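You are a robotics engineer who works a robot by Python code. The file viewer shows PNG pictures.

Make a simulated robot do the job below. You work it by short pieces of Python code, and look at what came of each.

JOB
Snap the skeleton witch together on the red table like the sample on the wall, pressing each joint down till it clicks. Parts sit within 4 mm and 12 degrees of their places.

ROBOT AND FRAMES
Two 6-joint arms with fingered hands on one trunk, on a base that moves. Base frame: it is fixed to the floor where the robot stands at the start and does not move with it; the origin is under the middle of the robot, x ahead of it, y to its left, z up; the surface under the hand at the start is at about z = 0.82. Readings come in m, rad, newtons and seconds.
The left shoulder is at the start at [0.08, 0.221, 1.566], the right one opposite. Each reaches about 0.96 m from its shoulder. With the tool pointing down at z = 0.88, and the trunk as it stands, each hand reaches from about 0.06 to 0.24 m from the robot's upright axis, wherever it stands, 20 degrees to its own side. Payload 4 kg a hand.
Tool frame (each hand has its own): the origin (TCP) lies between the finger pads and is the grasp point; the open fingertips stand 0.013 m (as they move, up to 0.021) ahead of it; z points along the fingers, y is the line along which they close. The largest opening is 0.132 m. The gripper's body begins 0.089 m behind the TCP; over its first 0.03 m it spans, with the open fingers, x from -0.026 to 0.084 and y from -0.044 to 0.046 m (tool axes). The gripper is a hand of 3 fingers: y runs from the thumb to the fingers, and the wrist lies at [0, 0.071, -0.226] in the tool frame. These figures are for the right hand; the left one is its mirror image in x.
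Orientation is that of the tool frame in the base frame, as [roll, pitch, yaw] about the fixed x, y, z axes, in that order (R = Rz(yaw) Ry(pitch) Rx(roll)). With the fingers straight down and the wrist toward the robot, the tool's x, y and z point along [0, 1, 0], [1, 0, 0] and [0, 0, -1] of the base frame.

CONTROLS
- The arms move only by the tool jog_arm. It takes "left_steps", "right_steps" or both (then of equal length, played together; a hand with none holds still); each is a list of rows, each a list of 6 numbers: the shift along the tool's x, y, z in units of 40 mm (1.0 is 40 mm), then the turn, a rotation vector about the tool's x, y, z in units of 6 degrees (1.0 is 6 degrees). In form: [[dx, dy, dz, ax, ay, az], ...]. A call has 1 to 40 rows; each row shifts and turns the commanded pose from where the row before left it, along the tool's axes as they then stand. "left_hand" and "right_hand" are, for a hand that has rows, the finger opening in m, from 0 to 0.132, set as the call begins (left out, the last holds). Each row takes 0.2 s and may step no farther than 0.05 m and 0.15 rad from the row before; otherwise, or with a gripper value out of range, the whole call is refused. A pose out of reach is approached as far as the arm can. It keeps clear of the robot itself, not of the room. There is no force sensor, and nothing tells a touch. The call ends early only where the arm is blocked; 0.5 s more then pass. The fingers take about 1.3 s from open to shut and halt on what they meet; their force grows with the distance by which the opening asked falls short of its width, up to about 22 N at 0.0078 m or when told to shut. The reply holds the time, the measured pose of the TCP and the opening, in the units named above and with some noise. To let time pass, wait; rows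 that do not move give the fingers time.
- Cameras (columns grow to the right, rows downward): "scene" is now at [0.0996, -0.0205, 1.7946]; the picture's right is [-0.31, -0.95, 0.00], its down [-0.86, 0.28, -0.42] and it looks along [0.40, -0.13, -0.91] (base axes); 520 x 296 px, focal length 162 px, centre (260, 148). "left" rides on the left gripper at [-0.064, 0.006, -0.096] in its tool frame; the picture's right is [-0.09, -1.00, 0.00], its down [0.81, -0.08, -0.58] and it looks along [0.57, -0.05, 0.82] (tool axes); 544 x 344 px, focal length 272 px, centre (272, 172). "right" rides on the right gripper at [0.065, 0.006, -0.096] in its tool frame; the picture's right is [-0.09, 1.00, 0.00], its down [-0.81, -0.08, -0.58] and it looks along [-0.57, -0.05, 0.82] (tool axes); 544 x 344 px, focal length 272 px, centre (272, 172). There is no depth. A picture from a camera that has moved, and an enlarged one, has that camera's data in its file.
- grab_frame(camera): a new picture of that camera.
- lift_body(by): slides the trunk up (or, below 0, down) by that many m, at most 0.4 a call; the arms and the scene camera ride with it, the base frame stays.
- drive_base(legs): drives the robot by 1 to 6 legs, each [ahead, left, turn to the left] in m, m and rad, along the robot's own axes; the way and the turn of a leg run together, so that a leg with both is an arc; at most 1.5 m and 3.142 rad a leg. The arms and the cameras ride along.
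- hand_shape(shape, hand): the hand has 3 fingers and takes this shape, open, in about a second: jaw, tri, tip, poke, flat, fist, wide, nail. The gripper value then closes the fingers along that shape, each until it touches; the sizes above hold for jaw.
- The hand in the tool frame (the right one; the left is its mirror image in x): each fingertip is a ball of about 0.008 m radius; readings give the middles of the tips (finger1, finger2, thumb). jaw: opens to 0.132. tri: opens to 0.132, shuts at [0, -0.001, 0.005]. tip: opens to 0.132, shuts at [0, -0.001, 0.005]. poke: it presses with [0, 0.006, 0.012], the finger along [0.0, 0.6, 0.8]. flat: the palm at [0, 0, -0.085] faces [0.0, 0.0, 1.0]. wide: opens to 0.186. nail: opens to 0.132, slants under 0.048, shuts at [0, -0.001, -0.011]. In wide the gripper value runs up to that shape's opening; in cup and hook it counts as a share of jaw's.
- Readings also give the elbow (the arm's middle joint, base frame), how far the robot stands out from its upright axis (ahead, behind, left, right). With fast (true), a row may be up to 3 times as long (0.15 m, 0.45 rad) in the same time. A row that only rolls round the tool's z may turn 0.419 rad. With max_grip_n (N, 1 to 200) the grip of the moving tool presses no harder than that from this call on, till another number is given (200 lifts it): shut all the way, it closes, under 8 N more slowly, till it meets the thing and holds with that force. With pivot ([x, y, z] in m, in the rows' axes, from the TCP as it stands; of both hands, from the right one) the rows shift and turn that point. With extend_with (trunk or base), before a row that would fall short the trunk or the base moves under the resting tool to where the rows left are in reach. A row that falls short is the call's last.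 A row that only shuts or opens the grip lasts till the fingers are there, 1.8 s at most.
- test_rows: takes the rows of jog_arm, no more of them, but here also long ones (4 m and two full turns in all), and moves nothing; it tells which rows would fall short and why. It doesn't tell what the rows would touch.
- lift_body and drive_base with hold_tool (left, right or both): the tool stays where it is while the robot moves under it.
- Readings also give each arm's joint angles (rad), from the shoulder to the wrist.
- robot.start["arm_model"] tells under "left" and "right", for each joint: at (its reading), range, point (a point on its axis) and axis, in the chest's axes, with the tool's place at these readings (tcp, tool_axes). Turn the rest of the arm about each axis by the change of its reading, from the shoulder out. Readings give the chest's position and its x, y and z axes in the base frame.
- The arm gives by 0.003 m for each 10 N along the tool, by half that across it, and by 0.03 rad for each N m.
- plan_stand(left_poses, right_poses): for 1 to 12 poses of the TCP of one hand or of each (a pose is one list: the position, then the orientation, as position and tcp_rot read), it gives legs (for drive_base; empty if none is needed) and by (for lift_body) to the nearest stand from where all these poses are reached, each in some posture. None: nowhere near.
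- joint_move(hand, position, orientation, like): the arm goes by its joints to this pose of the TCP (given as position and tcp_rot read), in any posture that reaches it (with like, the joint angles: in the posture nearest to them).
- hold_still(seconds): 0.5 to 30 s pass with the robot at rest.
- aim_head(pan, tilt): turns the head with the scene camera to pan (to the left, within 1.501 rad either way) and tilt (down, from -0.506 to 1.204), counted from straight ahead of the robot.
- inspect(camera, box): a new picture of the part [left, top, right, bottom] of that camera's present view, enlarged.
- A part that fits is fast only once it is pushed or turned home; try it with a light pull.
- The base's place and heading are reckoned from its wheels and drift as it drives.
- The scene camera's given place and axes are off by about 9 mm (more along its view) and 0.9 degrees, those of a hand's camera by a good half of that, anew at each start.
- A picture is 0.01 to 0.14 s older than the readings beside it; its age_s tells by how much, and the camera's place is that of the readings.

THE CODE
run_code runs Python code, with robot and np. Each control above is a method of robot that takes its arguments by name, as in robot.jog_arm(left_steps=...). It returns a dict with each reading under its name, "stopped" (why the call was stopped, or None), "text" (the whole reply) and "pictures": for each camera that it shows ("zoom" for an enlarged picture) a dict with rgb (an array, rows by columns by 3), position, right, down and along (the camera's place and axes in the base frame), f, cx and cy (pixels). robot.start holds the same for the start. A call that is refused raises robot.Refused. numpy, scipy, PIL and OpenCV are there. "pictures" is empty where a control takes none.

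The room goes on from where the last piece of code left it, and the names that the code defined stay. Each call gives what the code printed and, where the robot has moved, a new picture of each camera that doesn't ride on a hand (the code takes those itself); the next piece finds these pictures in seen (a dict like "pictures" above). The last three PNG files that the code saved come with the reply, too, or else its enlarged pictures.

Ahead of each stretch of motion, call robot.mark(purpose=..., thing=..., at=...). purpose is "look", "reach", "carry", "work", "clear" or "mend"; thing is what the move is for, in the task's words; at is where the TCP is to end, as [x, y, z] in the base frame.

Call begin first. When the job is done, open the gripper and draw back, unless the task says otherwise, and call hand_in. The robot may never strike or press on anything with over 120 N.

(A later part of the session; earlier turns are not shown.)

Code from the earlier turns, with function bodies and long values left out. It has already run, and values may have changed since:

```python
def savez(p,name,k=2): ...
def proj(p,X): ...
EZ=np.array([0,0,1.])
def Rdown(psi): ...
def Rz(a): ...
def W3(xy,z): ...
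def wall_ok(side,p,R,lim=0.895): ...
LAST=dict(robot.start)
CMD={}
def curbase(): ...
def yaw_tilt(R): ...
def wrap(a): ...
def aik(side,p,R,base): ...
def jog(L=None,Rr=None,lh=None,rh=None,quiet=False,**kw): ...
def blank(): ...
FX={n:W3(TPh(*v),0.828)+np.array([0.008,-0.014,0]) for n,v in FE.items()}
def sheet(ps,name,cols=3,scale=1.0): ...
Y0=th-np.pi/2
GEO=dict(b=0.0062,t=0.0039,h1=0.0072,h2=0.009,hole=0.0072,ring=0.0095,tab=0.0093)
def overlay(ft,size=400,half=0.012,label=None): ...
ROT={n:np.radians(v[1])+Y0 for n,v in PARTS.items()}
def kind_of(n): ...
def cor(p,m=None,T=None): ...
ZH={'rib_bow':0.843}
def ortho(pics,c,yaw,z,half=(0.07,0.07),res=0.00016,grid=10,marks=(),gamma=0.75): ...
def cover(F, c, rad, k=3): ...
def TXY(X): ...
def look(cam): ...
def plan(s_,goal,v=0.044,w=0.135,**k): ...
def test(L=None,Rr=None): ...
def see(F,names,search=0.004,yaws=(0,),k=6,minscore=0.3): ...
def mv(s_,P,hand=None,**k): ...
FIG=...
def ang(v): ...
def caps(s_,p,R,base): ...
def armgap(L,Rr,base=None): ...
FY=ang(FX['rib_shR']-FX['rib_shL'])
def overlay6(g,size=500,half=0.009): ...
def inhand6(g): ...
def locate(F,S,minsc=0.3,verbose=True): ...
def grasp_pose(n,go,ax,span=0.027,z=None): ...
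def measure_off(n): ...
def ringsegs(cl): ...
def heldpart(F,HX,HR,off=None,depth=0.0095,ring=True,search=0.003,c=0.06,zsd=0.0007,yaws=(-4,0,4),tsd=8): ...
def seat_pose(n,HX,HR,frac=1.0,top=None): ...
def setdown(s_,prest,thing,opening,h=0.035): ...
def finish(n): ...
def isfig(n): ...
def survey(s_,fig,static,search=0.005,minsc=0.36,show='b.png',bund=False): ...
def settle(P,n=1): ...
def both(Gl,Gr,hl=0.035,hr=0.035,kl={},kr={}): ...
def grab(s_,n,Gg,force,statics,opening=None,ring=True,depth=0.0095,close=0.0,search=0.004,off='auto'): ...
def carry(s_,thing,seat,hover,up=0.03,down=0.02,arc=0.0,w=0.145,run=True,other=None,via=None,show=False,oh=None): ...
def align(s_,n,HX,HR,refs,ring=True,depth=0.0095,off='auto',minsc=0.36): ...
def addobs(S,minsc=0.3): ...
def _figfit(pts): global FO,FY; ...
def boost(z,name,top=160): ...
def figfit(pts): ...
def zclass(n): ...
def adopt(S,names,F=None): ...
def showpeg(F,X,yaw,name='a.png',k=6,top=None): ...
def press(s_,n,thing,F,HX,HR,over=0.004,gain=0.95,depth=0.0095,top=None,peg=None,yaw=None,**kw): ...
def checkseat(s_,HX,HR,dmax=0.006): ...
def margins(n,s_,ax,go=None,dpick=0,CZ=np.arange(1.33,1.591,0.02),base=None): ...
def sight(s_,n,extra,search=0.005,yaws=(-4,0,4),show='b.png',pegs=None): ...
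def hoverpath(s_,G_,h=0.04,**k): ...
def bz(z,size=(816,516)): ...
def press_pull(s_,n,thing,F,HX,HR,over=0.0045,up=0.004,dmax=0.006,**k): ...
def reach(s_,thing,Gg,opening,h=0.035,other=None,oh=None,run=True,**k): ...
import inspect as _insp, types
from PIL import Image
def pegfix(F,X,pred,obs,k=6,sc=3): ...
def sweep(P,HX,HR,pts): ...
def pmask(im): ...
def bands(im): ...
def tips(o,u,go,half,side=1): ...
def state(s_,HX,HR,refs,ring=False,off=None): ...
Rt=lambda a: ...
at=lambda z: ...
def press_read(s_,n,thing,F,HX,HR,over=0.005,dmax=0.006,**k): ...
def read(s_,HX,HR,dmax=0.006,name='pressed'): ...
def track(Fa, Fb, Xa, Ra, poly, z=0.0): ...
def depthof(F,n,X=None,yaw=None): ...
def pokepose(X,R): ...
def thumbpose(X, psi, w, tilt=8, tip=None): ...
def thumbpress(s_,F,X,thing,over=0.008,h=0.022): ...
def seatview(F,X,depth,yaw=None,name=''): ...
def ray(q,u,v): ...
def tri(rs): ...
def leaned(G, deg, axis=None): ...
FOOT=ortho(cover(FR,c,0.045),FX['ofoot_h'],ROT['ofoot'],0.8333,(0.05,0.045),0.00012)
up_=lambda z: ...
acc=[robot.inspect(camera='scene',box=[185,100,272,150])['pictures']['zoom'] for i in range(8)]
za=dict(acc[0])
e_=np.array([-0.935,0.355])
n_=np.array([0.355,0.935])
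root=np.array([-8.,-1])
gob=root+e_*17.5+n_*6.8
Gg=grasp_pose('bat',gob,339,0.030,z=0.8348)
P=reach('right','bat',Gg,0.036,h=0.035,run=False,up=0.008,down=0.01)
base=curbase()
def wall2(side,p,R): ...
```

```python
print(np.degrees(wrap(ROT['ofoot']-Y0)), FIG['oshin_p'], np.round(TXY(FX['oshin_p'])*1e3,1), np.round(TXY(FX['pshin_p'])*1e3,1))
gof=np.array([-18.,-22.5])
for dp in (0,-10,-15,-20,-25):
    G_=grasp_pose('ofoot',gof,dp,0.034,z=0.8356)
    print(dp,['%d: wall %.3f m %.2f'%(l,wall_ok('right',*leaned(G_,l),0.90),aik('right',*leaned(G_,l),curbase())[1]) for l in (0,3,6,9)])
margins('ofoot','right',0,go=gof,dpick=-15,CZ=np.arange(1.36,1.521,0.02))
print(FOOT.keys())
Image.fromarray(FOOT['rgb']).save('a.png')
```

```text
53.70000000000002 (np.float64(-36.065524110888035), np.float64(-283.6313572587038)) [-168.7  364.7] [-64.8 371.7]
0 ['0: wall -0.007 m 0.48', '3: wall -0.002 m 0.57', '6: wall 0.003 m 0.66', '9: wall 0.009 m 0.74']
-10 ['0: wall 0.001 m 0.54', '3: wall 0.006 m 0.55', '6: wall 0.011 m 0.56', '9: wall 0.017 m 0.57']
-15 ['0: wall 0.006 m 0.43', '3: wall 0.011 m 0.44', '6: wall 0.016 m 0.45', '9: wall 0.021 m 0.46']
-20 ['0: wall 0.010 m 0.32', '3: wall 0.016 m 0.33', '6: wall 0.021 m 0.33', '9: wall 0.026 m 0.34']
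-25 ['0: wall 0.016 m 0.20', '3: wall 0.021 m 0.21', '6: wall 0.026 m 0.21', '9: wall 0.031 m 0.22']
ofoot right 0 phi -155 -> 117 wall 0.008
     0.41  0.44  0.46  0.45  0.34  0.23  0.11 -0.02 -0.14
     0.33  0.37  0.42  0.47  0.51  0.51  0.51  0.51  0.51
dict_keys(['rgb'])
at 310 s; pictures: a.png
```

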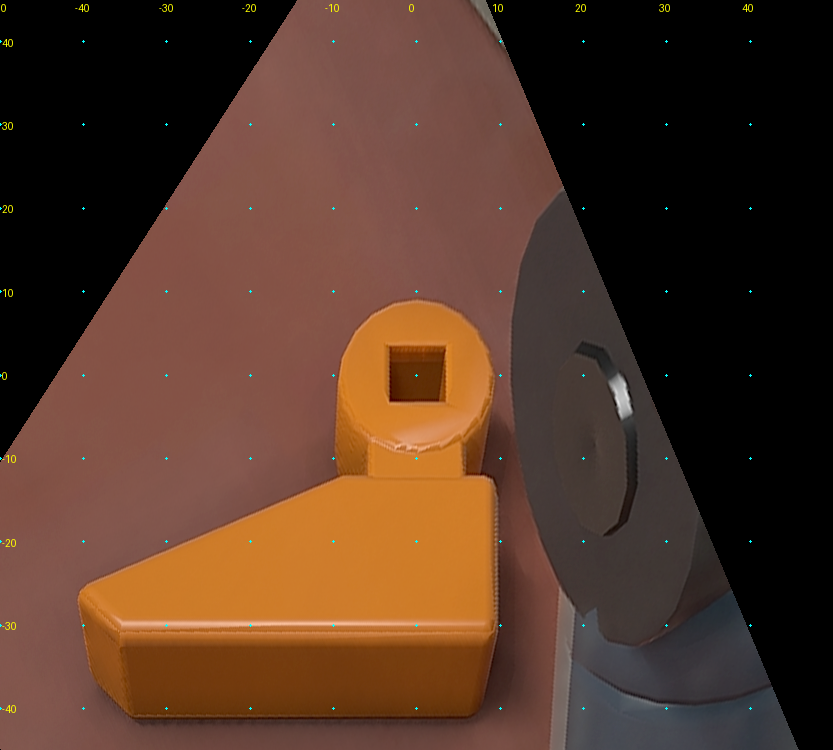

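```python
gof=np.array([-21.7,-23.]); Gg=leaned(grasp_pose('ofoot',gof,-8,0.030,z=0.8356),3)
print('wall',wall_ok('right',*Gg,0.90))
for arc in (0,0.04,-0.04):
    P=reach('right','orange foot',Gg,0.027,h=0.035,run=False,up=0.02,down=0.02,arc=arc)
    print(np.round([np.r_[TXY(p)*1e3,p[2]*1e3,np.degrees(np.linalg.norm(yaw_tilt(R)[1])),wall_ok('right',p,R,0.90)*1e3] for p,R in P]).astype(int).tolist(), test(None,P))
blank()
```

```text
wall 0.007337583535648173
right rows 34 min margin 0.08 max dq 0.13 zmin 0.871 wall -0.002 qend [-0.21  0.54  0.    1.17  0.38 -1.12  2.47]
gap 0.083 lean 0.0 max tilt 37
[[-280, 667, 882, 6, 193], [-277, 669, 887, 11, 200], [-274, 672, 889, 16, 205], [-270, 675, 890, 20, 209], [-266, 679, 891, 25, 213], [-261, 683, 892, 29, 216], [-256, 688, 892, 32, 217], [-250, 693, 893, 34, 215], [-243, 698, 893, 36, 214], [-237, 704, 893, 37, 210], [-230, 709, 893, 37, 201], [-223, 715, 893, 37, 191], [-216, 721, 893, 37, 182], [-209, 728, 893, 36, 171], [-202, 734, 893, 34, 158], [-194, 740, 893, 32, 147], [-188, 745, 893, 29, 131], [-181, 751, 893, 26, 116], [-175, 756, 892, 21, 99], [-169, 762, 892, 17, 83], [-162, 767, 892, 13, 70], [-156, 773, 891, 10, 58], [-149, 778, 891, 7, 49], [-143, 784, 890, 5, 39], [-136, 789, 890, 3, 27], [-129, 795, 889, 2, 18], [-123, 800, 889, 1, 12], [-117, 806, 888, 1, 7], [-111, 811, 887, 2, 4], [-106, 815, 886, 2, 3], [-101, 819, 884, 2, 4], [-96, 823, 882, 2, 6], [-93, 826, 881, 2, 9], [-90, 828, 871, 2, 7], [-90, 828, 871, 2, 7]] True
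right rows 35 min margin 0.07 max dq 0.15 zmin 0.871 wall -0.002 qend [-0.21  0.54  0.    1.17  0.38 -1.12  2.47]
gap 0.083 lean 0.0 max tilt 43
[[-280, 667, 885, 6, 193], [-279, 668, 897, 12, 202], [-275, 671, 906, 18, 209], [-272, 674, 911, 22, 214], [-268, 677, 915, 27, 218], [-264, 681, 918, 31, 222], [-258, 685, 921, 35, 223], [-253, 690, 924, 37, 222], [-247, 695, 926, 40, 221], [-240, 701, 928, 42, 219], [-234, 706, 929, 43, 217], [-227, 712, 931, 43, 212], [-219, 718, 931, 43, 206], [-212, 725, 932, 43, 198], [-205, 731, 933, 41, 185], [-198, 737, 933, 39, 173], [-191, 743, 933, 38, 162], [-184, 749, 933, 35, 148], [-177, 754, 932, 31, 133], [-171, 760, 932, 27, 118], [-165, 765, 931, 22, 101], [-159, 770, 930, 18, 86], [-153, 775, 929, 14, 70], [-146, 781, 928, 10, 54], [-140, 786, 927, 7, 39], [-134, 791, 925, 4, 27], [-127, 797, 923, 3, 18], [-121, 802, 921, 2, 11], [-115, 807, 918, 2, 6], [-109, 812, 914, 2, 4], [-104, 817, 910, 2, 3], [-99, 821, 906, 2, 4], [-95, 824, 899, 2, 7], [-91, 828, 888, 2, 8], [-90, 828, 871, 2, 7], [-90, 828, 871, 2, 7]] True
right rows 33 min margin 0.08 max dq 0.14 zmin 0.852 wall -0.002 qend [-0.21  0.54  0.    1.17  0.38 -1.12  2.47]
gap 0.086 lean 0.0 max tilt 31
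[[-278, 668, 872, 6, 191], [-275, 671, 870, 9, 195], [-272, 674, 868, 13, 199], [-267, 678, 866, 17, 203], [-263, 681, 864, 22, 206], [-258, 686, 863, 25, 207], [-252, 691, 861, 27, 206], [-246, 696, 860, 29, 201], [-239, 702, 858, 31, 194], [-232, 707, 857, 31, 185], [-225, 713, 856, 31, 174], [-218, 719, 855, 31, 162], [-211, 725, 854, 29, 150], [-204, 731, 854, 28, 137], [-197, 737, 853, 25, 122], [-191, 743, 853, 22, 106], [-184, 748, 853, 18, 88], [-178, 754, 853, 14, 72], [-171, 759, 852, 10, 57], [-165, 765, 852, 7, 45], [-158, 771, 853, 4, 37], [-151, 777, 853, 3, 33], [-144, 783, 853, 2, 32], [-137, 789, 854, 1, 26], [-130, 794, 855, 1, 18], [-124, 800, 856, 1, 12], [-118, 805, 857, 1, 7], [-112, 810, 858, 1, 4], [-106, 815, 859, 2, 3], [-101, 819, 861, 2, 4], [-97, 823, 863, 2, 6], [-94, 825, 865, 2, 9], [-90, 828, 871, 2, 7], [-90, 828, 871, 2, 7]] True
at 310 s; pictures: scene, _.png
```

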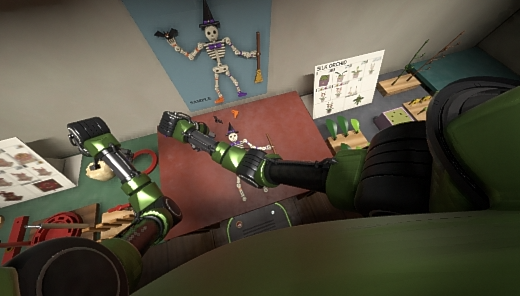

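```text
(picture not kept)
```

```python
kw=dict(up=0.02,down=0.015,via=[W3((-140,740),0.892)])
P=reach('right','orange foot',Gg,0.027,h=0.035,run=False,**kw)
wm=min(wall_ok('right',p,R,0.90) for p,R in P); print('wall',wm,len(P))
if wm>0.006:
    r=reach('right','orange foot',Gg,0.027,h=0.035,**kw)
    F,S=sight('right','ofoot',['skull_h','bow_h','pupper_h','oupper_h','bat_h'],show='b.png')
    savez(F,'l.png')
    o=ortho(cover(F,FX['ofoot_h']+Rz(ROT['ofoot'])@np.r_[-0.015,-0.015,0],0.04),FX['ofoot_h'],ROT['ofoot'],0.8334,half=(0.055,0.055),res=0.00012)
    Image.fromarray(o['rgb']).save('a.png')
else: blank()
```

```text
right rows 10684 min margin -2348.22 max dq 2.10 zmin 0.871 wall -230.796 qend [-0.21  0.54  0.    1.17  0.38 -1.12  2.47]
gap 0.085 lean 0.0 max tilt 63
wall -230.7908535608448 10685
at 310 s; pictures: _.png
```

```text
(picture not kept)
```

```python
kw=dict(up=0.02,down=0.015,via=[W3((-0.140,0.740),0.892)])
P=reach('right','orange foot',Gg,0.027,h=0.035,run=False,**kw)
wm=min(wall_ok('right',p,R,0.90) for p,R in P); print('wall',wm,len(P))
if wm>0.006 and len(P)<=40:
    r=reach('right','orange foot',Gg,0.027,h=0.035,**kw)
    F,S=sight('right','ofoot',['skull_h','bow_h','pupper_h','oupper_h'],show='b.png')
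    savez(F,'l.png')
    o=ortho(cover(F,FX['ofoot_h']+Rz(ROT['ofoot'])@np.r_[-0.015,-0.015,0],0.04),FX['ofoot_h'],ROT['ofoot'],0.8334,half=(0.055,0.055),res=0.00012)
    Image.fromarray(o['rgb']).save('a.png')
else: blank()
```

```text
right rows 34 min margin 0.08 max dq 0.14 zmin 0.871 wall -0.001 qend [-0.21  0.54  0.    1.17  0.38 -1.12  2.47]
gap 0.083 lean 0.0 max tilt 39
wall 0.0041065796509638375 35
at 310 s; pictures: _.png
```

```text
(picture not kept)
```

```python
kw=dict(up=0.02,down=0.015,via=[W3((-0.150,0.720),0.892),W3((-0.110,0.760),0.888)])
P=reach('right','orange foot',Gg,0.027,h=0.035,run=False,**kw)
wl=[round(wall_ok('right',p,R,0.90)*1e3) for p,R in P]; print('wall',wl,len(P))
if min(wl)>=6 and len(P)<=40:
    r=reach('right','orange foot',Gg,0.027,h=0.035,**kw)
    F,S=sight('right','ofoot',['skull_h','bow_h','pupper_h','oupper_h'],show='b.png')
    savez(F,'l.png')
    o=ortho(cover(F,FX['ofoot_h']+Rz(ROT['ofoot'])@np.r_[-0.015,-0.015,0],0.04),FX['ofoot_h'],ROT['ofoot'],0.8334,half=(0.055,0.055),res=0.00012)
    Image.fromarray(o['rgb']).save('a.png')
else: blank()
```

```text
right rows 34 min margin 0.08 max dq 0.14 zmin 0.871 wall 0.001 qend [-0.21  0.54  0.    1.17  0.38 -1.12  2.47]
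gap 0.083 lean 0.0 max tilt 39
wall [193, 200, 205, 210, 214, 216, 218, 217, 216, 214, 210, 202, 193, 182, 170, 158, 147, 132, 114, 98, 84, 71, 61, 46, 34, 24, 17, 11, 8, 6, 6, 8, 10, 7, 7] 35
right rows 34 min margin 0.08 max dq 0.14 zmin 0.871 wall 0.001 qend [-0.21  0.54  0.    1.17  0.38 -1.12  2.47]
gap 0.083 lean 0.0 max tilt 39
right t 317.1 pos [ 0.8221 -0.1341  0.8699] err mm [-0.4 -0.4 -0.7] rot deg [-0.08  0.41 -0.27] open 0.0266 cz 1.3886
right fused-cmd mm [ 0.8 -0.7 -1. ] deg [-0.08  0.37 -0.3 ]
ofoot_h sc 0.33 d mm [0.36 0.27 0.  ] yaw 53.3
skull_h sc 0.81 d mm [0.88 0.5  0.  ] yaw 0.2
bow_h sc 0.07 d mm [-6.59  4.08  0.  ] yaw 2.2
pupper_h sc 0.02 d mm [ 0.6  -5.62  0.  ] yaw 1.4
oupper_h sc 0.62 d mm [0.66 0.72 0.  ] yaw 1.0
locate: corr mm [-0.44 -0.46  0.22] mrad [-0.34 -0.28  1.36] res {'ofoot_h': np.float64(0.9), 'skull_h': np.float64(1.0), 'oupper_h': np.float64(1.0)} vs cmd [ 0.34 -1.16 -0.77]
at 317 s; pictures: scene, b.png, l.png, a.png
```

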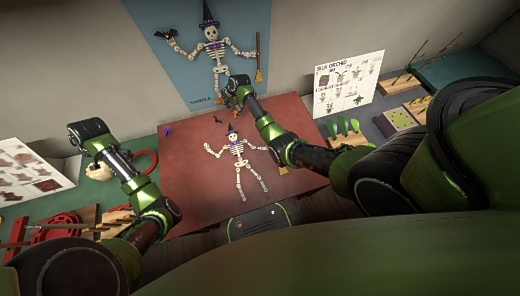

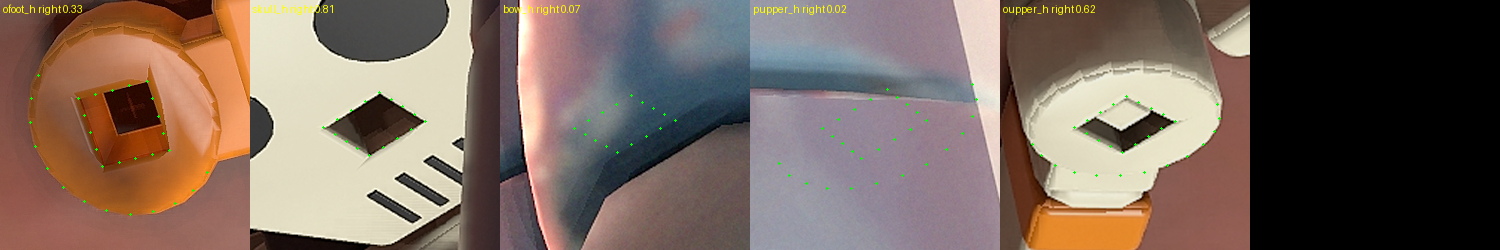

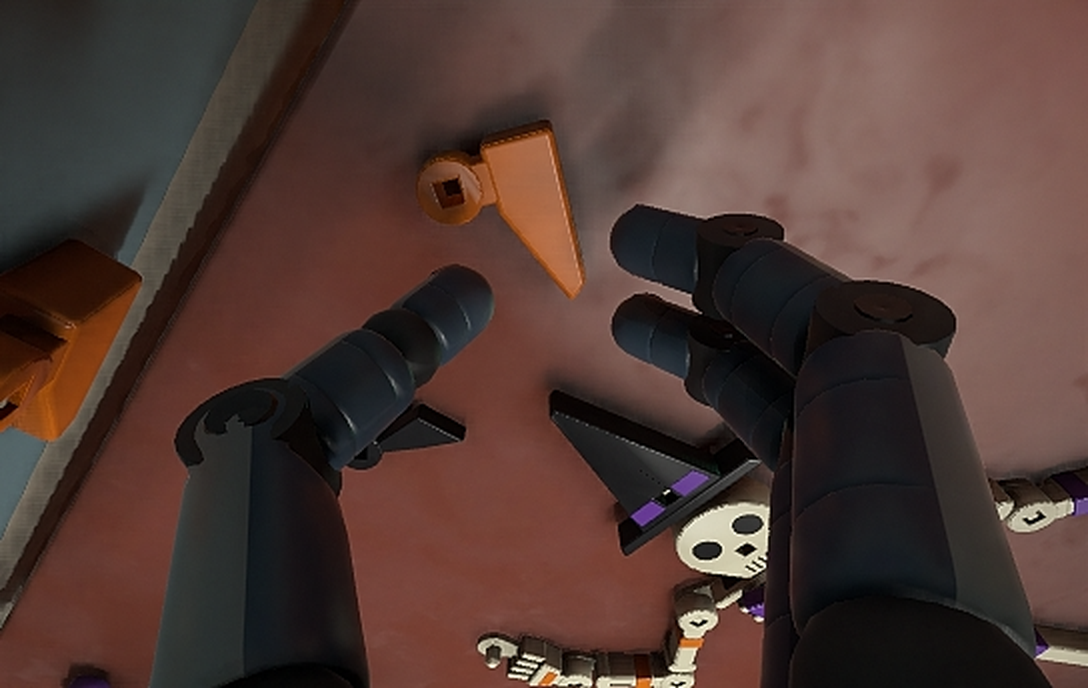

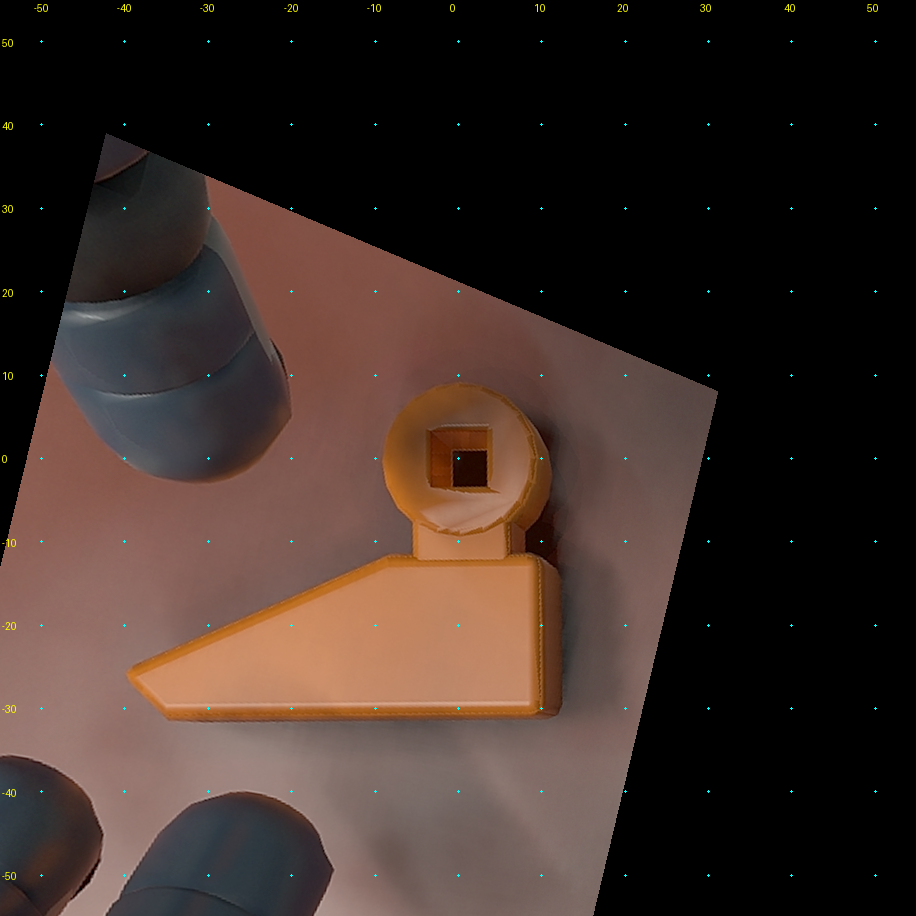

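```python
gof=np.array([-21.4,-23.]); Gg=leaned(grasp_pose('ofoot',gof,-8,0.030,z=0.8362),3)
print('wall',wall_ok('right',*Gg,0.90))
F,g=grab('right','ofoot',Gg,18,['skull_h','oupper_h'],opening=None,off=None,search=0.006)
HX,HR=inhand6(g); print(np.round(HX*1e3,2))
```

```text
wall 0.007549923658488833
right t 318.3 pos [ 0.8219 -0.1334  0.8368] err mm [-0.8  0.4  0.6] rot deg [-0.14  0.26  0.34] open 0.0266 cz 1.3886
right t 319.5 pos [ 0.822  -0.1335  0.8365] err mm [-0.7  0.3  0.3] rot deg [-0.14  0.26  0.34] open 0.0107 cz 1.3886
[[0.0123, 0.0148, 0.0048], [-0.0126, 0.0128, 0.005], [-0.0001, -0.0118, 0.003]]
right fused-cmd mm [-0.1 -0.5  0.2] deg [-0.15  0.27  0.28]
skull_h sc 0.12 d mm [ 2.89 -4.09  0.  ] yaw -1.2
TCP z 0.8364
sc 0.55 top(tool) [ 24.02 -20.99   2.56] bottom(tool) [ 24.38 -21.59  12.03] lean toward tool x,y deg [-2.2  3.6] world z 0.8345 yaw 39.9
[ 24.02 -20.99   2.56]
at 319 s; pictures: scene, l.png, a.png
```

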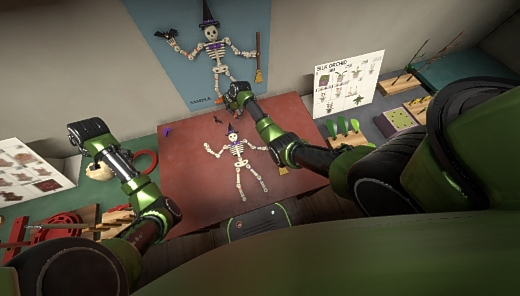

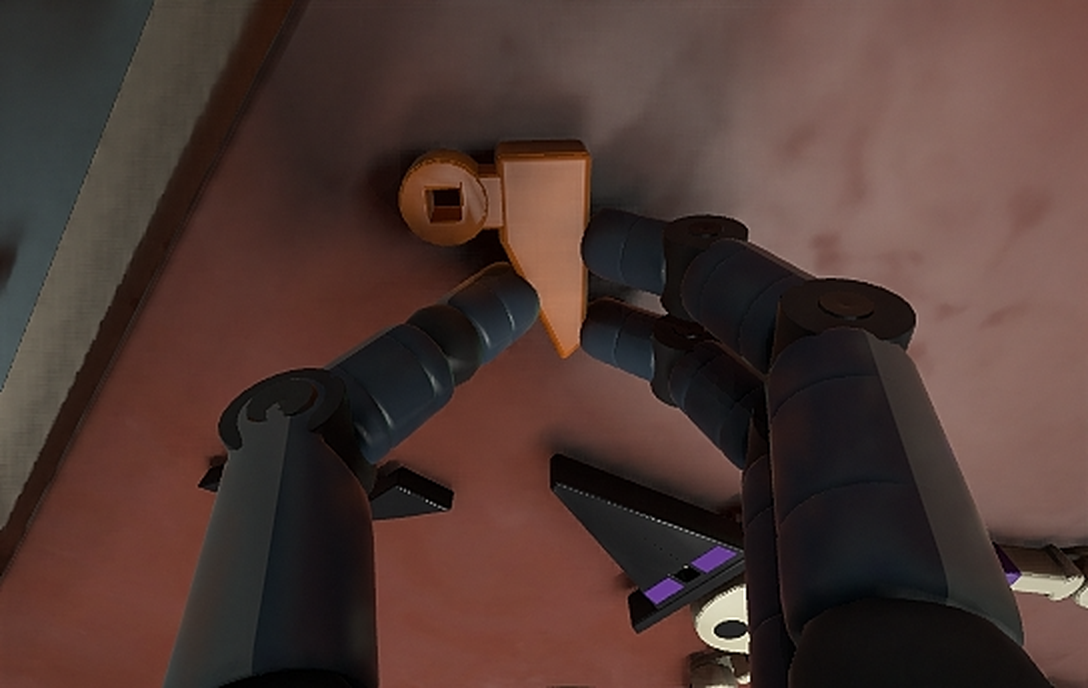

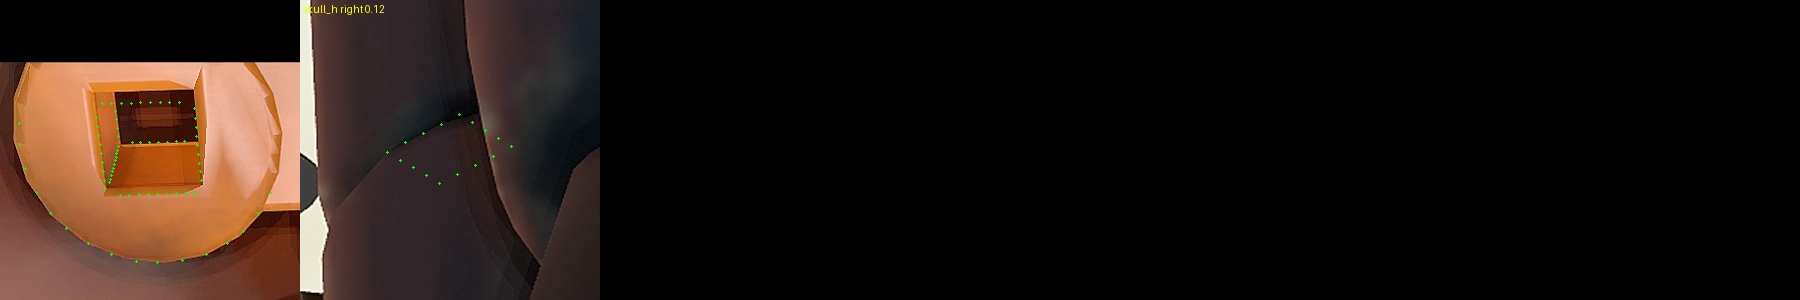

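```python
import time
res=[]
for i in range(2):
    Fa=look('right'); g=heldpart(Fa,HX+np.array([0.0005,0,0]),HR,None,search=0.002,c=0.04); HX,HR=inhand6(g); res.append(g['views'][0]); print(Fa['t'])
    if i==0: time.sleep(1.0)
p,R=Fa['T']; X=p+R@HX; yw=ang((R@HR)[:,0])
tp=[Rz(yw).T@(p+R@np.array(t)-X)*1e3 for t in LAST['right_fingertips']]; print(np.round(tp,1))
o=ortho(cover(Fa,X+Rz(yw)@np.r_[-0.015,-0.015,0],0.04),X,yw,X[2],half=(0.055,0.05),res=0.00012,marks=[(t[0],t[1],8) for t in tp])
Image.fromarray(o['rgb']).save('b.png'); sheet(res,'a.png',2,scale=2)
```

```text
right fused-cmd mm [-0.1 -0.5  0.2] deg [-0.15  0.27  0.28]
sc 0.87 top(tool) [ 25.22 -20.62   1.38] bottom(tool) [ 24.87 -21.26  10.86] lean toward tool x,y deg [2.1 3.9] world z 0.8357 yaw 40.9
319.5
right fused-cmd mm [-0.1 -0.5  0.2] deg [-0.15  0.27  0.28]
sc 0.88 top(tool) [ 25.37 -20.52   0.96] bottom(tool) [ 25.03 -21.16  10.43] lean toward tool x,y deg [2.  3.9] world z 0.8361 yaw 40.8
319.5
[[-10.  -36.3  -3.9]
 [-34.9 -36.4  -5.1]
 [-24.6 -10.8  -2.9]]
at 319 s; pictures: b.png, a.png
```

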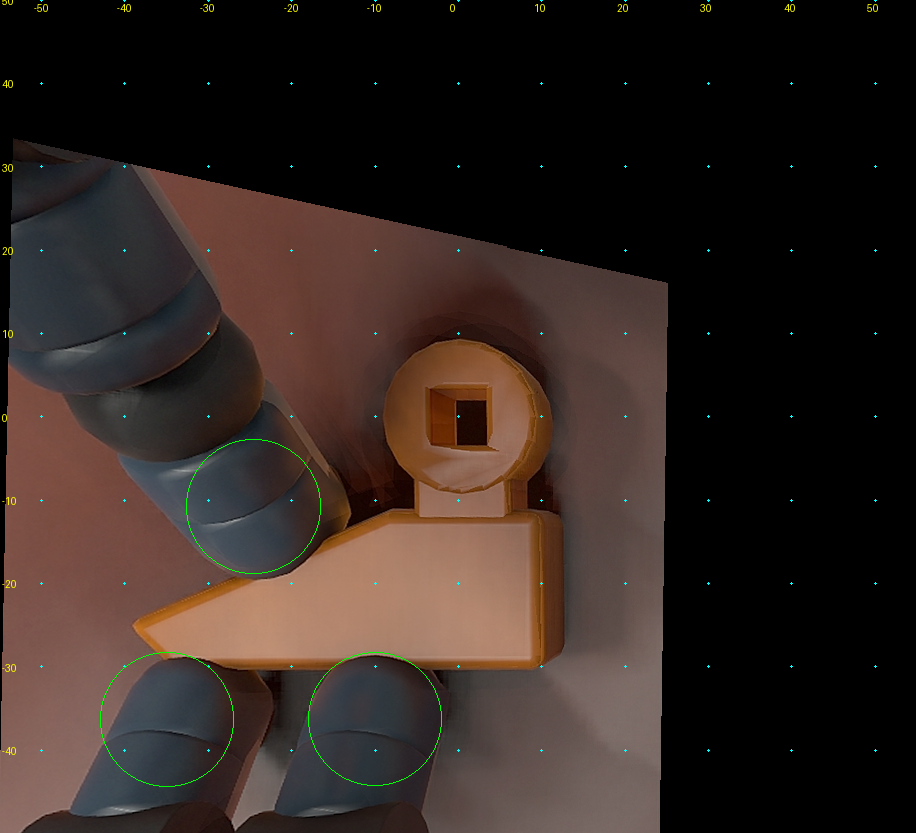

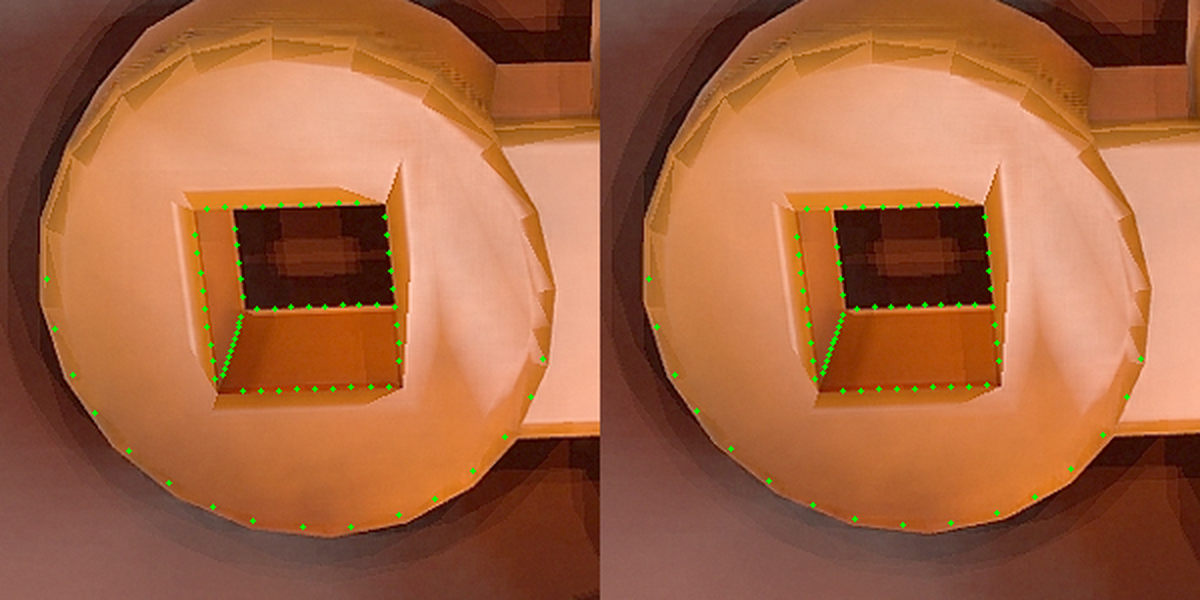

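```python
seat=seat_pose('ofoot',HX,HR,0.7)
robot.mark(purpose='carry',thing='orange foot',at=[float(x) for x in seat[0]])
c0=CMD['right']; r=mv('right',[(c0[0]+EZ*h,c0[1]) for h in (0.004,0.012,0.02)]); print(r['right_fingertips'])
Fb=look('right'); g=heldpart(Fb,HX,HR,None,search=0.002,c=0.04)
HX2,HR2=inhand6(g)
print('uv shift px',np.round(proj(cor(Fb),Fb['T'][0]+Fb['T'][1]@HX2)-proj(cor(Fa),Fa['T'][0]+Fa['T'][1]@HX),2))
savez(Fb,'l.png'); sheet(g['views'],'a.png',1,scale=2)
```

```text
right t 320.6 pos [ 0.8217 -0.1333  0.8567] err mm [-1.   0.5  0.5] rot deg [-0.14  0.26  0.34] open 0.0107 cz 1.3886
[[0.0123, 0.0148, 0.0048], [-0.0126, 0.0128, 0.005], [-0.0001, -0.0118, 0.003]]
right fused-cmd mm [-0.1 -0.5  0. ] deg [-0.14  0.23  0.28]
sc 0.83 top(tool) [ 25.52 -20.38   1.04] bottom(tool) [ 24.94 -21.04  10.5 ] lean toward tool x,y deg [3.5 4. ] world z 0.8559 yaw 40.2
uv shift px [ 0.29 -0.46]
at 321 s; pictures: scene, l.png, a.png
```

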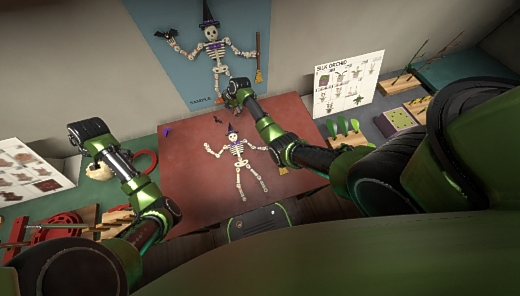

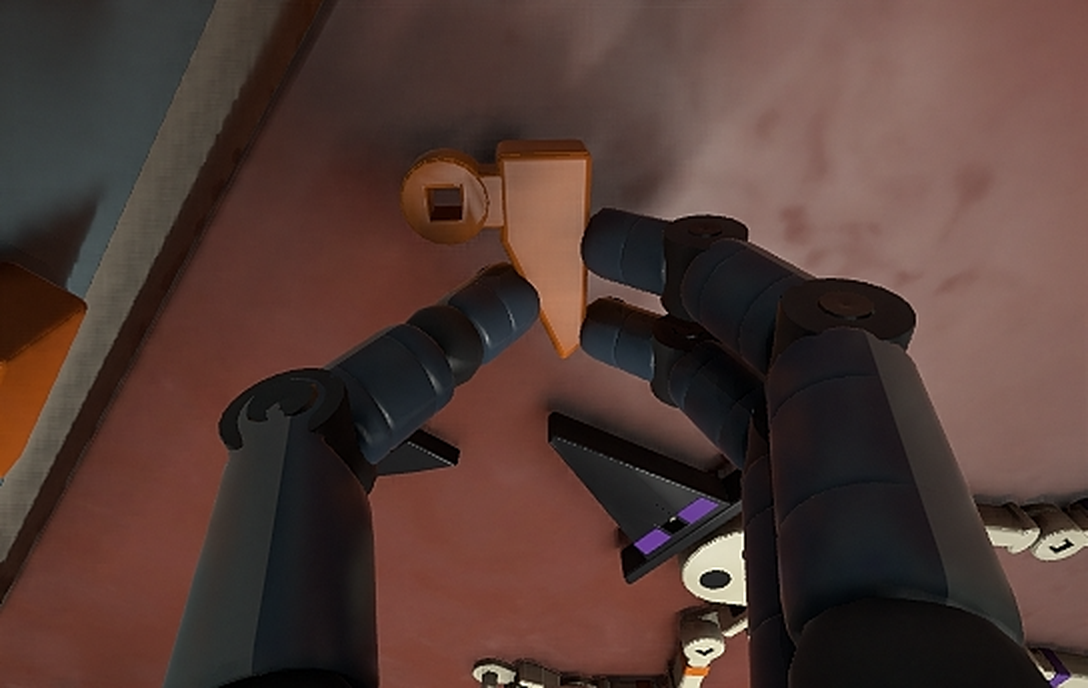

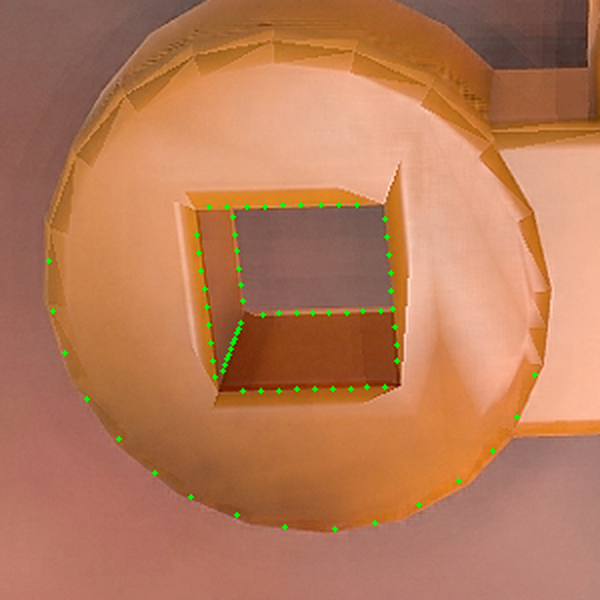

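```python
poly=[(-9,9),(9,9),(9,-12),(9.5,-30),(-5,-30),(-12,-14),(-9,-5)]
HX,HR=track(Fa,Fb,HX,HR,poly); print(np.round(HX*1e3,2), np.round(np.degrees(HR[:2,2]),1))
seat=seat_pose('ofoot',HX,HR,0.7); print(np.round(TXY(seat[0])*1e3), aik('right',*seat,curbase())[1])
PR=settle(plan('right',(seat[0]+EZ*0.022,seat[1]),up=0.03,down=0.03,w=0.145,v=0.04,via=[W3((-0.10,0.70),0.895)]))
print(len(PR),np.round([np.r_[TXY(p)*1e3,p[2]*1e3,np.degrees(np.linalg.norm(yaw_tilt(R)[1])),wall_ok('right',p,R,0.90)*1e3] for p,R in PR]).astype(int).tolist())
ZH['bat_h']=0.8305; FX['bat_h'][2]=0.8305
gob=np.array([-7.9,10.5]); GB=grasp_pose('bat',gob,90,0.077,z=0.837)
PLb=hoverpath('left',GB,h=0.038,down=0.02,via=[W3((-0.40,0.76),0.93)])
print(len(PLb),np.round([np.r_[TXY(p)*1e3,p[2]*1e3,np.degrees(np.linalg.norm(yaw_tilt(R)[1])),wall_ok('left',p,R,0.90)*1e3] for p,R in PLb]).astype(int).tolist())
PL=[CMD['left']]*(len(PR)-len(PLb))+PLb
print('gap',armgap(PL,PR),test(PL,PR)); blank()
```

```text
moved [-0.02  0.05  1.23 -1.17 -4.18 -0.08] rms 0.170 of 0.204
[ 25.35 -20.47   2.18] [-2.   2.3]
[-192.  342.] 0.42866774638438265
right rows 43 min margin 0.08 max dq 0.14 zmin 0.859 wall 0.004 qend [-1.33 -0.33  0.    2.19 -0.62 -1.57 -2.01]
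44 [[-91, 825, 871, 2, 11], [-91, 821, 875, 2, 10], [-92, 816, 877, 2, 9], [-93, 809, 879, 2, 10], [-94, 802, 881, 2, 14], [-95, 795, 882, 2, 20], [-97, 786, 883, 3, 29], [-98, 777, 884, 5, 41], [-100, 768, 885, 7, 56], [-101, 758, 885, 10, 73], [-103, 749, 886, 13, 92], [-105, 739, 886, 17, 114], [-107, 728, 887, 20, 136], [-109, 718, 887, 25, 159], [-111, 707, 888, 29, 181], [-113, 696, 888, 32, 202], [-115, 684, 888, 35, 221], [-118, 671, 888, 38, 241], [-121, 658, 889, 40, 263], [-123, 644, 889, 41, 280], [-126, 630, 889, 42, 297], [-129, 615, 889, 42, 311], [-132, 601, 889, 42, 325], [-136, 586, 889, 41, 338], [-139, 570, 889, 40, 351], [-142, 556, 889, 39, 363], [-145, 541, 889, 36, 373], [-149, 526, 889, 34, 384], [-152, 511, 888, 32, 394], [-155, 497, 888, 29, 403], [-158, 483, 888, 26, 411], [-161, 469, 887, 23, 419], [-165, 455, 887, 20, 427], [-168, 442, 886, 16, 434], [-171, 429, 886, 13, 442], [-174, 416, 885, 10, 449], [-177, 403, 884, 7, 458], [-180, 391, 883, 5, 467], [-183, 379, 881, 3, 476], [-185, 368, 880, 2, 485], [-188, 357, 877, 2, 495], [-190, 347, 873, 2, 504], [-192, 342, 859, 2, 510], [-192, 342, 859, 2, 510]]
left rows 13 min margin 0.33 max dq 0.11 zmin 0.875 wall 0.009 qend [-0.36  0.66  0.    0.98 -0.56 -1.23 -2.15]
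14 [[-604, 677, 944, 0, 178], [-573, 689, 941, 0, 166], [-533, 705, 938, 0, 149], [-492, 722, 934, 0, 133], [-452, 738, 930, 0, 117], [-411, 754, 925, 0, 100], [-371, 770, 920, 0, 84], [-331, 786, 914, 0, 68], [-290, 802, 908, 1, 52], [-250, 818, 901, 1, 36], [-215, 832, 894, 1, 22], [-199, 838, 886, 1, 15], [-195, 840, 875, 1, 14], [-195, 840, 875, 1, 14]]
Traceback (most recent call last):
  File "code207", line 11, in <module>
    print('gap',armgap(PL,PR),test(PL,PR)); blank()
                              ~~~~^^^^^^^
  File "code32", line 20, in test
    t=robot.test_rows(**a)['text']; ok='every row is in reach' in t
      ~~~~~~~~~~~~~~~^^^^^
Refused: the rows must be a list of 1 to 40 entries
at 321 s; pictures: none, as the robot has not moved
```

```python
HX,HR=HX2,HR2
seat=seat_pose('ofoot',HX,HR,0.7)
PR=plan('right',(seat[0]+EZ*0.019,seat[1]),up=0.03,down=0.03,w=0.148,v=0.04,via=[W3((-0.10,0.70),0.895)])
print(len(PR)); P1=PR[:min(40,len(PR)-2)]
PL=[CMD['left']]*(len(P1)-len(PLb))+PLb
gap=armgap(PL,P1); print('gap',gap,np.round(np.r_[TXY(P1[-1][0]),P1[-1][0][2]]*1e3))
if gap>0.04 and test(PL,P1):
    robot.mark(purpose='carry',thing='orange foot',at=[float(x) for x in seat[0]])
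    r=jog(PL,P1,lh=0.074)
    F,S=survey('right',['oshin_h','oshin_p','pshin_h','pshin_p','othigh_h','pthigh_h'],[],bund=False)
    savez(F,'l.png'); g=heldpart(F,HX,HR,None,search=0.004,c=0.04); sheet(g['views'],'a.png',1,scale=1.5)
else: blank()
```

```text
right rows 42 min margin 0.07 max dq 0.14 zmin 0.853 wall 0.004 qend [-1.33 -0.29  0.    2.15 -0.62 -1.62 -2.06]
42
gap 0.02716656845116444 [-188.  357.  872.]
at 321 s; pictures: _.png
```

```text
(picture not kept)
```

```python
print([round(armgap([a],[b])*1e3) for a,b in zip(PL,P1)])
print('parked',[round(armgap([CMD['left']],[b])*1e3) for b in PR])
print('seat vs parked',armgap([CMD['left']],[seat]),'seat vs bat',armgap([PLb[-1]],[seat]))
for s_,G_ in (('left',PLb[-1]),('left',CMD['left']),('right',seat)):
    print(s_,[(np.round(np.r_[TXY(a),a[2]]*1e3).tolist(),np.round(np.r_[TXY(b),b[2]]*1e3).tolist(),r_) for a,b,r_ in caps(s_,*G_,curbase())])
blank()
```

```text
[319, 319, 319, 319, 319, 319, 319, 320, 320, 320, 320, 320, 320, 320, 311, 297, 284, 272, 262, 252, 245, 237, 227, 212, 198, 185, 169, 149, 128, 107, 88, 70, 53, 40, 30, 27, 31, 38, 46, 54]
parked [319, 319, 319, 319, 319, 319, 319, 320, 320, 320, 320, 320, 320, 320, 311, 297, 284, 272, 262, 252, 245, 237, 227, 212, 198, 185, 174, 163, 152, 143, 135, 126, 119, 112, 107, 102, 100, 99, 102, 107, 111, 112]
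seat vs parked 0.11688517017623401 seat vs bat 0.07929903717663081
left [([-375.0, 218.0, 1389.0], [-282.0, 461.0, 1116.0], 0.06), ([-282.0, 461.0, 1116.0], [-160.0, 782.0, 1102.0], 0.06), ([-160.0, 782.0, 1102.0], [-199.0, 846.0, 1000.0], 0.05), ([-175.0, 806.0, 936.0], [-185.0, 823.0, 875.0], 0.03), ([-219.0, 879.0, 934.0], [-206.0, 857.0, 875.0], 0.02), ([-199.0, 846.0, 1000.0], [-251.0, 800.0, 975.0], 0.022)]
left [([-375.0, 218.0, 1389.0], [-432.0, 361.0, 1045.0], 0.06), ([-432.0, 361.0, 1045.0], [-550.0, 658.0, 1171.0], 0.06), ([-550.0, 658.0, 1171.0], [-625.0, 671.0, 1070.0], 0.05), ([-581.0, 663.0, 1005.0], [-600.0, 667.0, 945.0], 0.03), ([-664.0, 677.0, 1005.0], [-640.0, 673.0, 945.0], 0.02), ([-625.0, 671.0, 1070.0], [-625.0, 602.0, 1045.0], 0.022)]
right [([67.0, 216.0, 1389.0], [136.0, 198.0, 1018.0], 0.06), ([136.0, 198.0, 1018.0], [-195.0, 281.0, 1063.0], 0.06), ([-195.0, 281.0, 1063.0], [-198.0, 352.0, 959.0], 0.05), ([-190.0, 304.0, 896.0], [-190.0, 322.0, 835.0], 0.03), ([-200.0, 389.0, 892.0], [-194.0, 361.0, 833.0], 0.02), ([-198.0, 352.0, 959.0], [-128.0, 348.0, 937.0], 0.022)]
at 321 s; pictures: _.png
```

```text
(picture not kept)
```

```python
if test(None,P1):
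    robot.mark(purpose='carry',thing='orange foot',at=[float(x) for x in seat[0]])
    r=jog(None,P1); print(r['right_fingertips'])
    F,S=survey('right',['oshin_h','oshin_p','pshin_h','pshin_p','othigh_h','pthigh_h'],[],bund=False)
    savez(F,'l.png'); g=heldpart(F,HX,HR,None,search=0.004,c=0.04); sheet(g['views'],'a.png',1,scale=1.5)
else: blank()
```

```text
right t 329.1 pos [0.394  0.0872 0.8718] err mm [-0.4  1.3 -0.1] rot deg [0.28 0.02 0.05] open 0.0105 cz 1.387
[[0.0122, 0.0137, 0.0046], [-0.012, 0.0117, 0.0053], [0.0005, -0.0133, 0.0045]]
right fused-cmd mm [-0.5  0.5 -0.1] deg [0.27 0.01 0.09]
oshin_h sc 0.61 d mm [0.6  1.83 0.  ] yaw 0.3
oshin_p sc 0.07 d mm [1.64 0.44 0.  ] yaw -2.3
figure at [-140.1  649. ] yaw 1.13 {'oshin_h': [-0.0, 0.0]}
sc 0.66 top(tool) [ 27.77 -20.63  -1.41] bottom(tool) [ 26.95 -22.28   7.91] lean toward tool x,y deg [5.  9.9] world z 0.8733 yaw -5.9
at 329 s; pictures: scene, b.png, l.png, a.png
```

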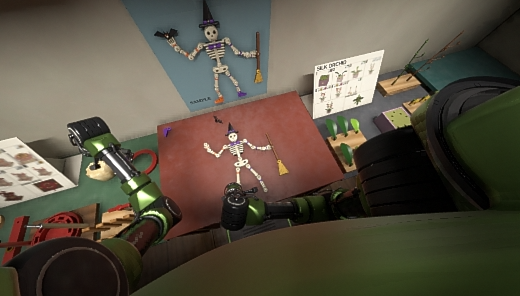

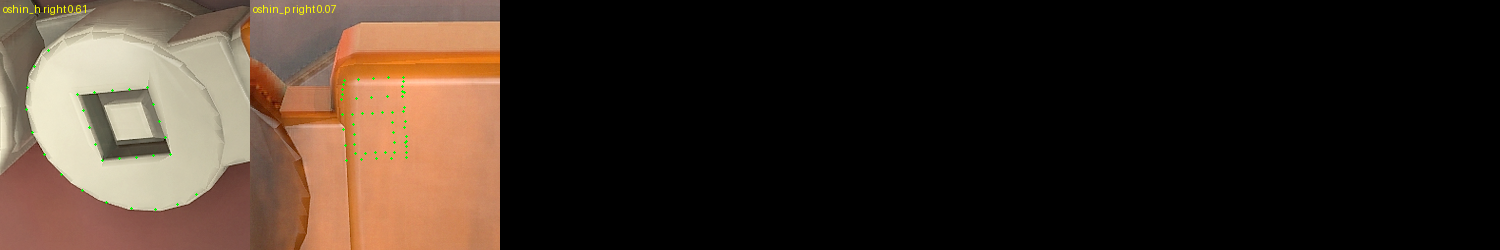

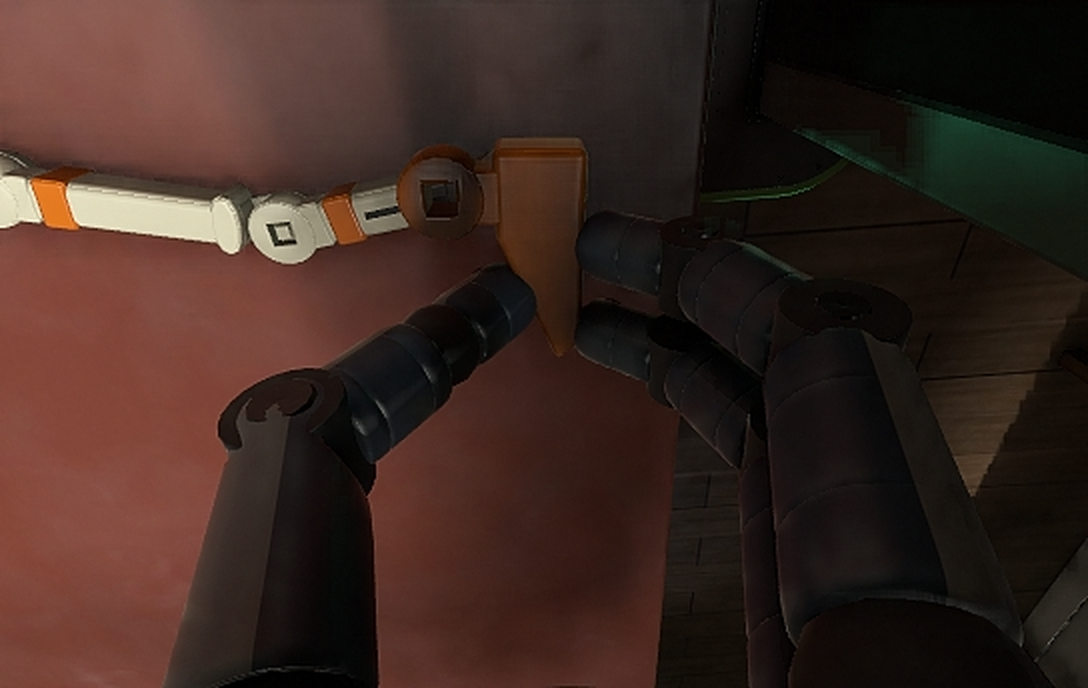

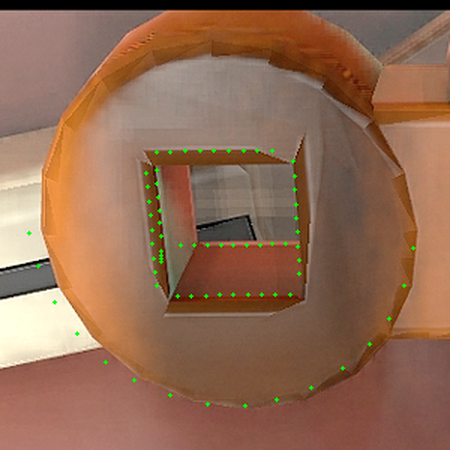

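```python
print(GEO)
vs=[]; cands=[]
for dx,dy,dz in ((0.5,-1.2,1.0),(1,-1.2,0),(0,-1.2,2)):
    g=heldpart(F,HX+np.array([dx,dy,dz])*1e-3,HR,None,search=0.0008,c=0.04); vs.append(overlay6(g,500,0.011)); cands.append(g)
sheet(vs,'a.png',3)
```

```text
{'b': 0.0059, 't': 0.0038, 'h1': 0.0071, 'h2': 0.0087, 'hole': 0.0068, 'ring': 0.009, 'tab': 0.0093}
sc 0.74 top(tool) [ 26.24 -21.38   2.5 ] bottom(tool) [ 25.4  -21.8   11.95] lean toward tool x,y deg [5.1 2.6] world z 0.8693 yaw -3.7
sc 0.64 top(tool) [ 27.5  -20.75  -0.68] bottom(tool) [ 26.67 -22.46   8.63] lean toward tool x,y deg [ 5.  10.3] world z 0.8725 yaw -5.0
sc 0.73 top(tool) [ 25.68 -21.55   3.27] bottom(tool) [ 25.07 -21.98  12.74] lean toward tool x,y deg [3.7 2.6] world z 0.8685 yaw -4.9
at 329 s; pictures: a.png
```

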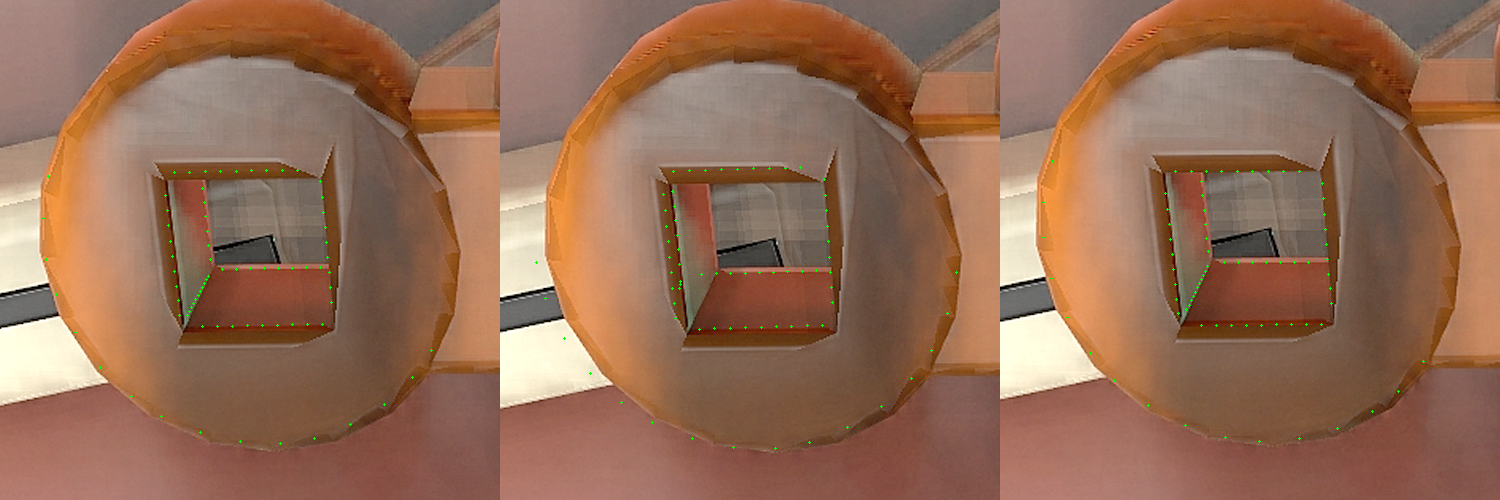

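```python
HX,HR=inhand6(cands[2]); seat=seat_pose('ofoot',HX,HR,0.7); hv=(seat[0]+EZ*0.0185,seat[1])
P=settle(plan('right',hv,down=0.006,w=0.145,v=0.03)); print(np.round([np.r_[TXY(p),p[2]]*1e3 for p,R in P]).astype(int).tolist())
r=jog(None,P)
F=look('right'); savez(F,'l.png'); S=see(F,['oshin_h','oshin_p'],search=0.003); locate(F,{'oshin_h':S['oshin_h']},0.36)
def hfit(F,HX,HR,ring=True,search=0.0008,**k):
    gs=[heldpart(F,HX+np.array(d)*1e-3,HR,None,search=search,c=0.04,ring=ring,**k) for d in ((0,0,0),(0.6,0,0),(-0.6,0,0),(0,0.6,0),(0,-0.6,0))]
    return max(gs,key=lambda g:g['score'])
g=hfit(F,HX,HR); HX,HR=inhand6(g); bot=g['X']-g['R'][:,2]*0.0095
print('HX',np.round(HX*1e3,2),'peg-bottom',np.round((FX['oshin_p']-bot)*1e3,2),'tilt',np.round(np.degrees(g['R'][:2,2]),1),'yaw err %.2f'%np.degrees(wrap(ang(g['R'][:,0])-FY)))
sheet([overlay(f,400) for f in S.values()]+[overlay6(g,400,0.011)],'a.png',3); z=showpeg(F,FX['oshin_p'],FY,'b.png')
```

```text
right rows 3 min margin 0.32 max dq 0.04 zmin 0.855 wall 0.494 qend [-1.35 -0.29  0.    2.15 -0.64 -1.63 -2.06]
[[-190, 352, 868], [-193, 341, 860], [-193, 340, 855], [-193, 340, 855]]
right t 330.2 pos [0.3781 0.0958 0.8547] err mm [-1.4 -0.1 -0. ] rot deg [-0.1   0.14  0.18] open 0.0105 cz 1.387
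right fused-cmd mm [-0.6 -0.6 -0.3] deg [-0.07  0.11  0.23]
oshin_h sc 0.62 d mm [ 0.5  -0.17  0.  ] yaw 0.5
oshin_p sc 0.24 d mm [2.71 2.73 0.  ] yaw 1.3
locate: corr mm [-0.43  0.19 -0.1 ] mrad [0.01 0.02 0.  ] res {'oshin_h': np.float64(0.0)} vs cmd [-1.07 -0.36 -0.38]
sc 0.70 top(tool) [ 26.1  -21.17   2.22] bottom(tool) [ 25.66 -21.54  11.7 ] lean toward tool x,y deg [2.7 2.2] world z 0.8526 yaw 1.4
sc 0.67 top(tool) [ 26.1  -21.17   2.22] bottom(tool) [ 25.64 -21.55  11.7 ] lean toward tool x,y deg [2.8 2.3] world z 0.8526 yaw 1.4
sc 0.76 top(tool) [ 25.6  -21.6    3.66] bottom(tool) [ 25.14 -21.91  13.14] lean toward tool x,y deg [2.7 1.9] world z 0.8511 yaw 1.6
sc 0.66 top(tool) [ 26.28 -21.19   2.45] bottom(tool) [ 25.64 -21.6   11.92] lean toward tool x,y deg [3.9 2.5] world z 0.8524 yaw 2.0
sc 0.73 top(tool) [ 25.64 -21.56   3.52] bottom(tool) [ 25.19 -21.88  13.  ] lean toward tool x,y deg [2.7 1.9] world z 0.8513 yaw 1.6
HX [ 25.6  -21.6    3.66] peg-bottom [ 0.92  0.22 -9.36] tilt [-0.  -0.1] yaw err 0.45
at 330 s; pictures: scene, l.png, a.png, b.png
```

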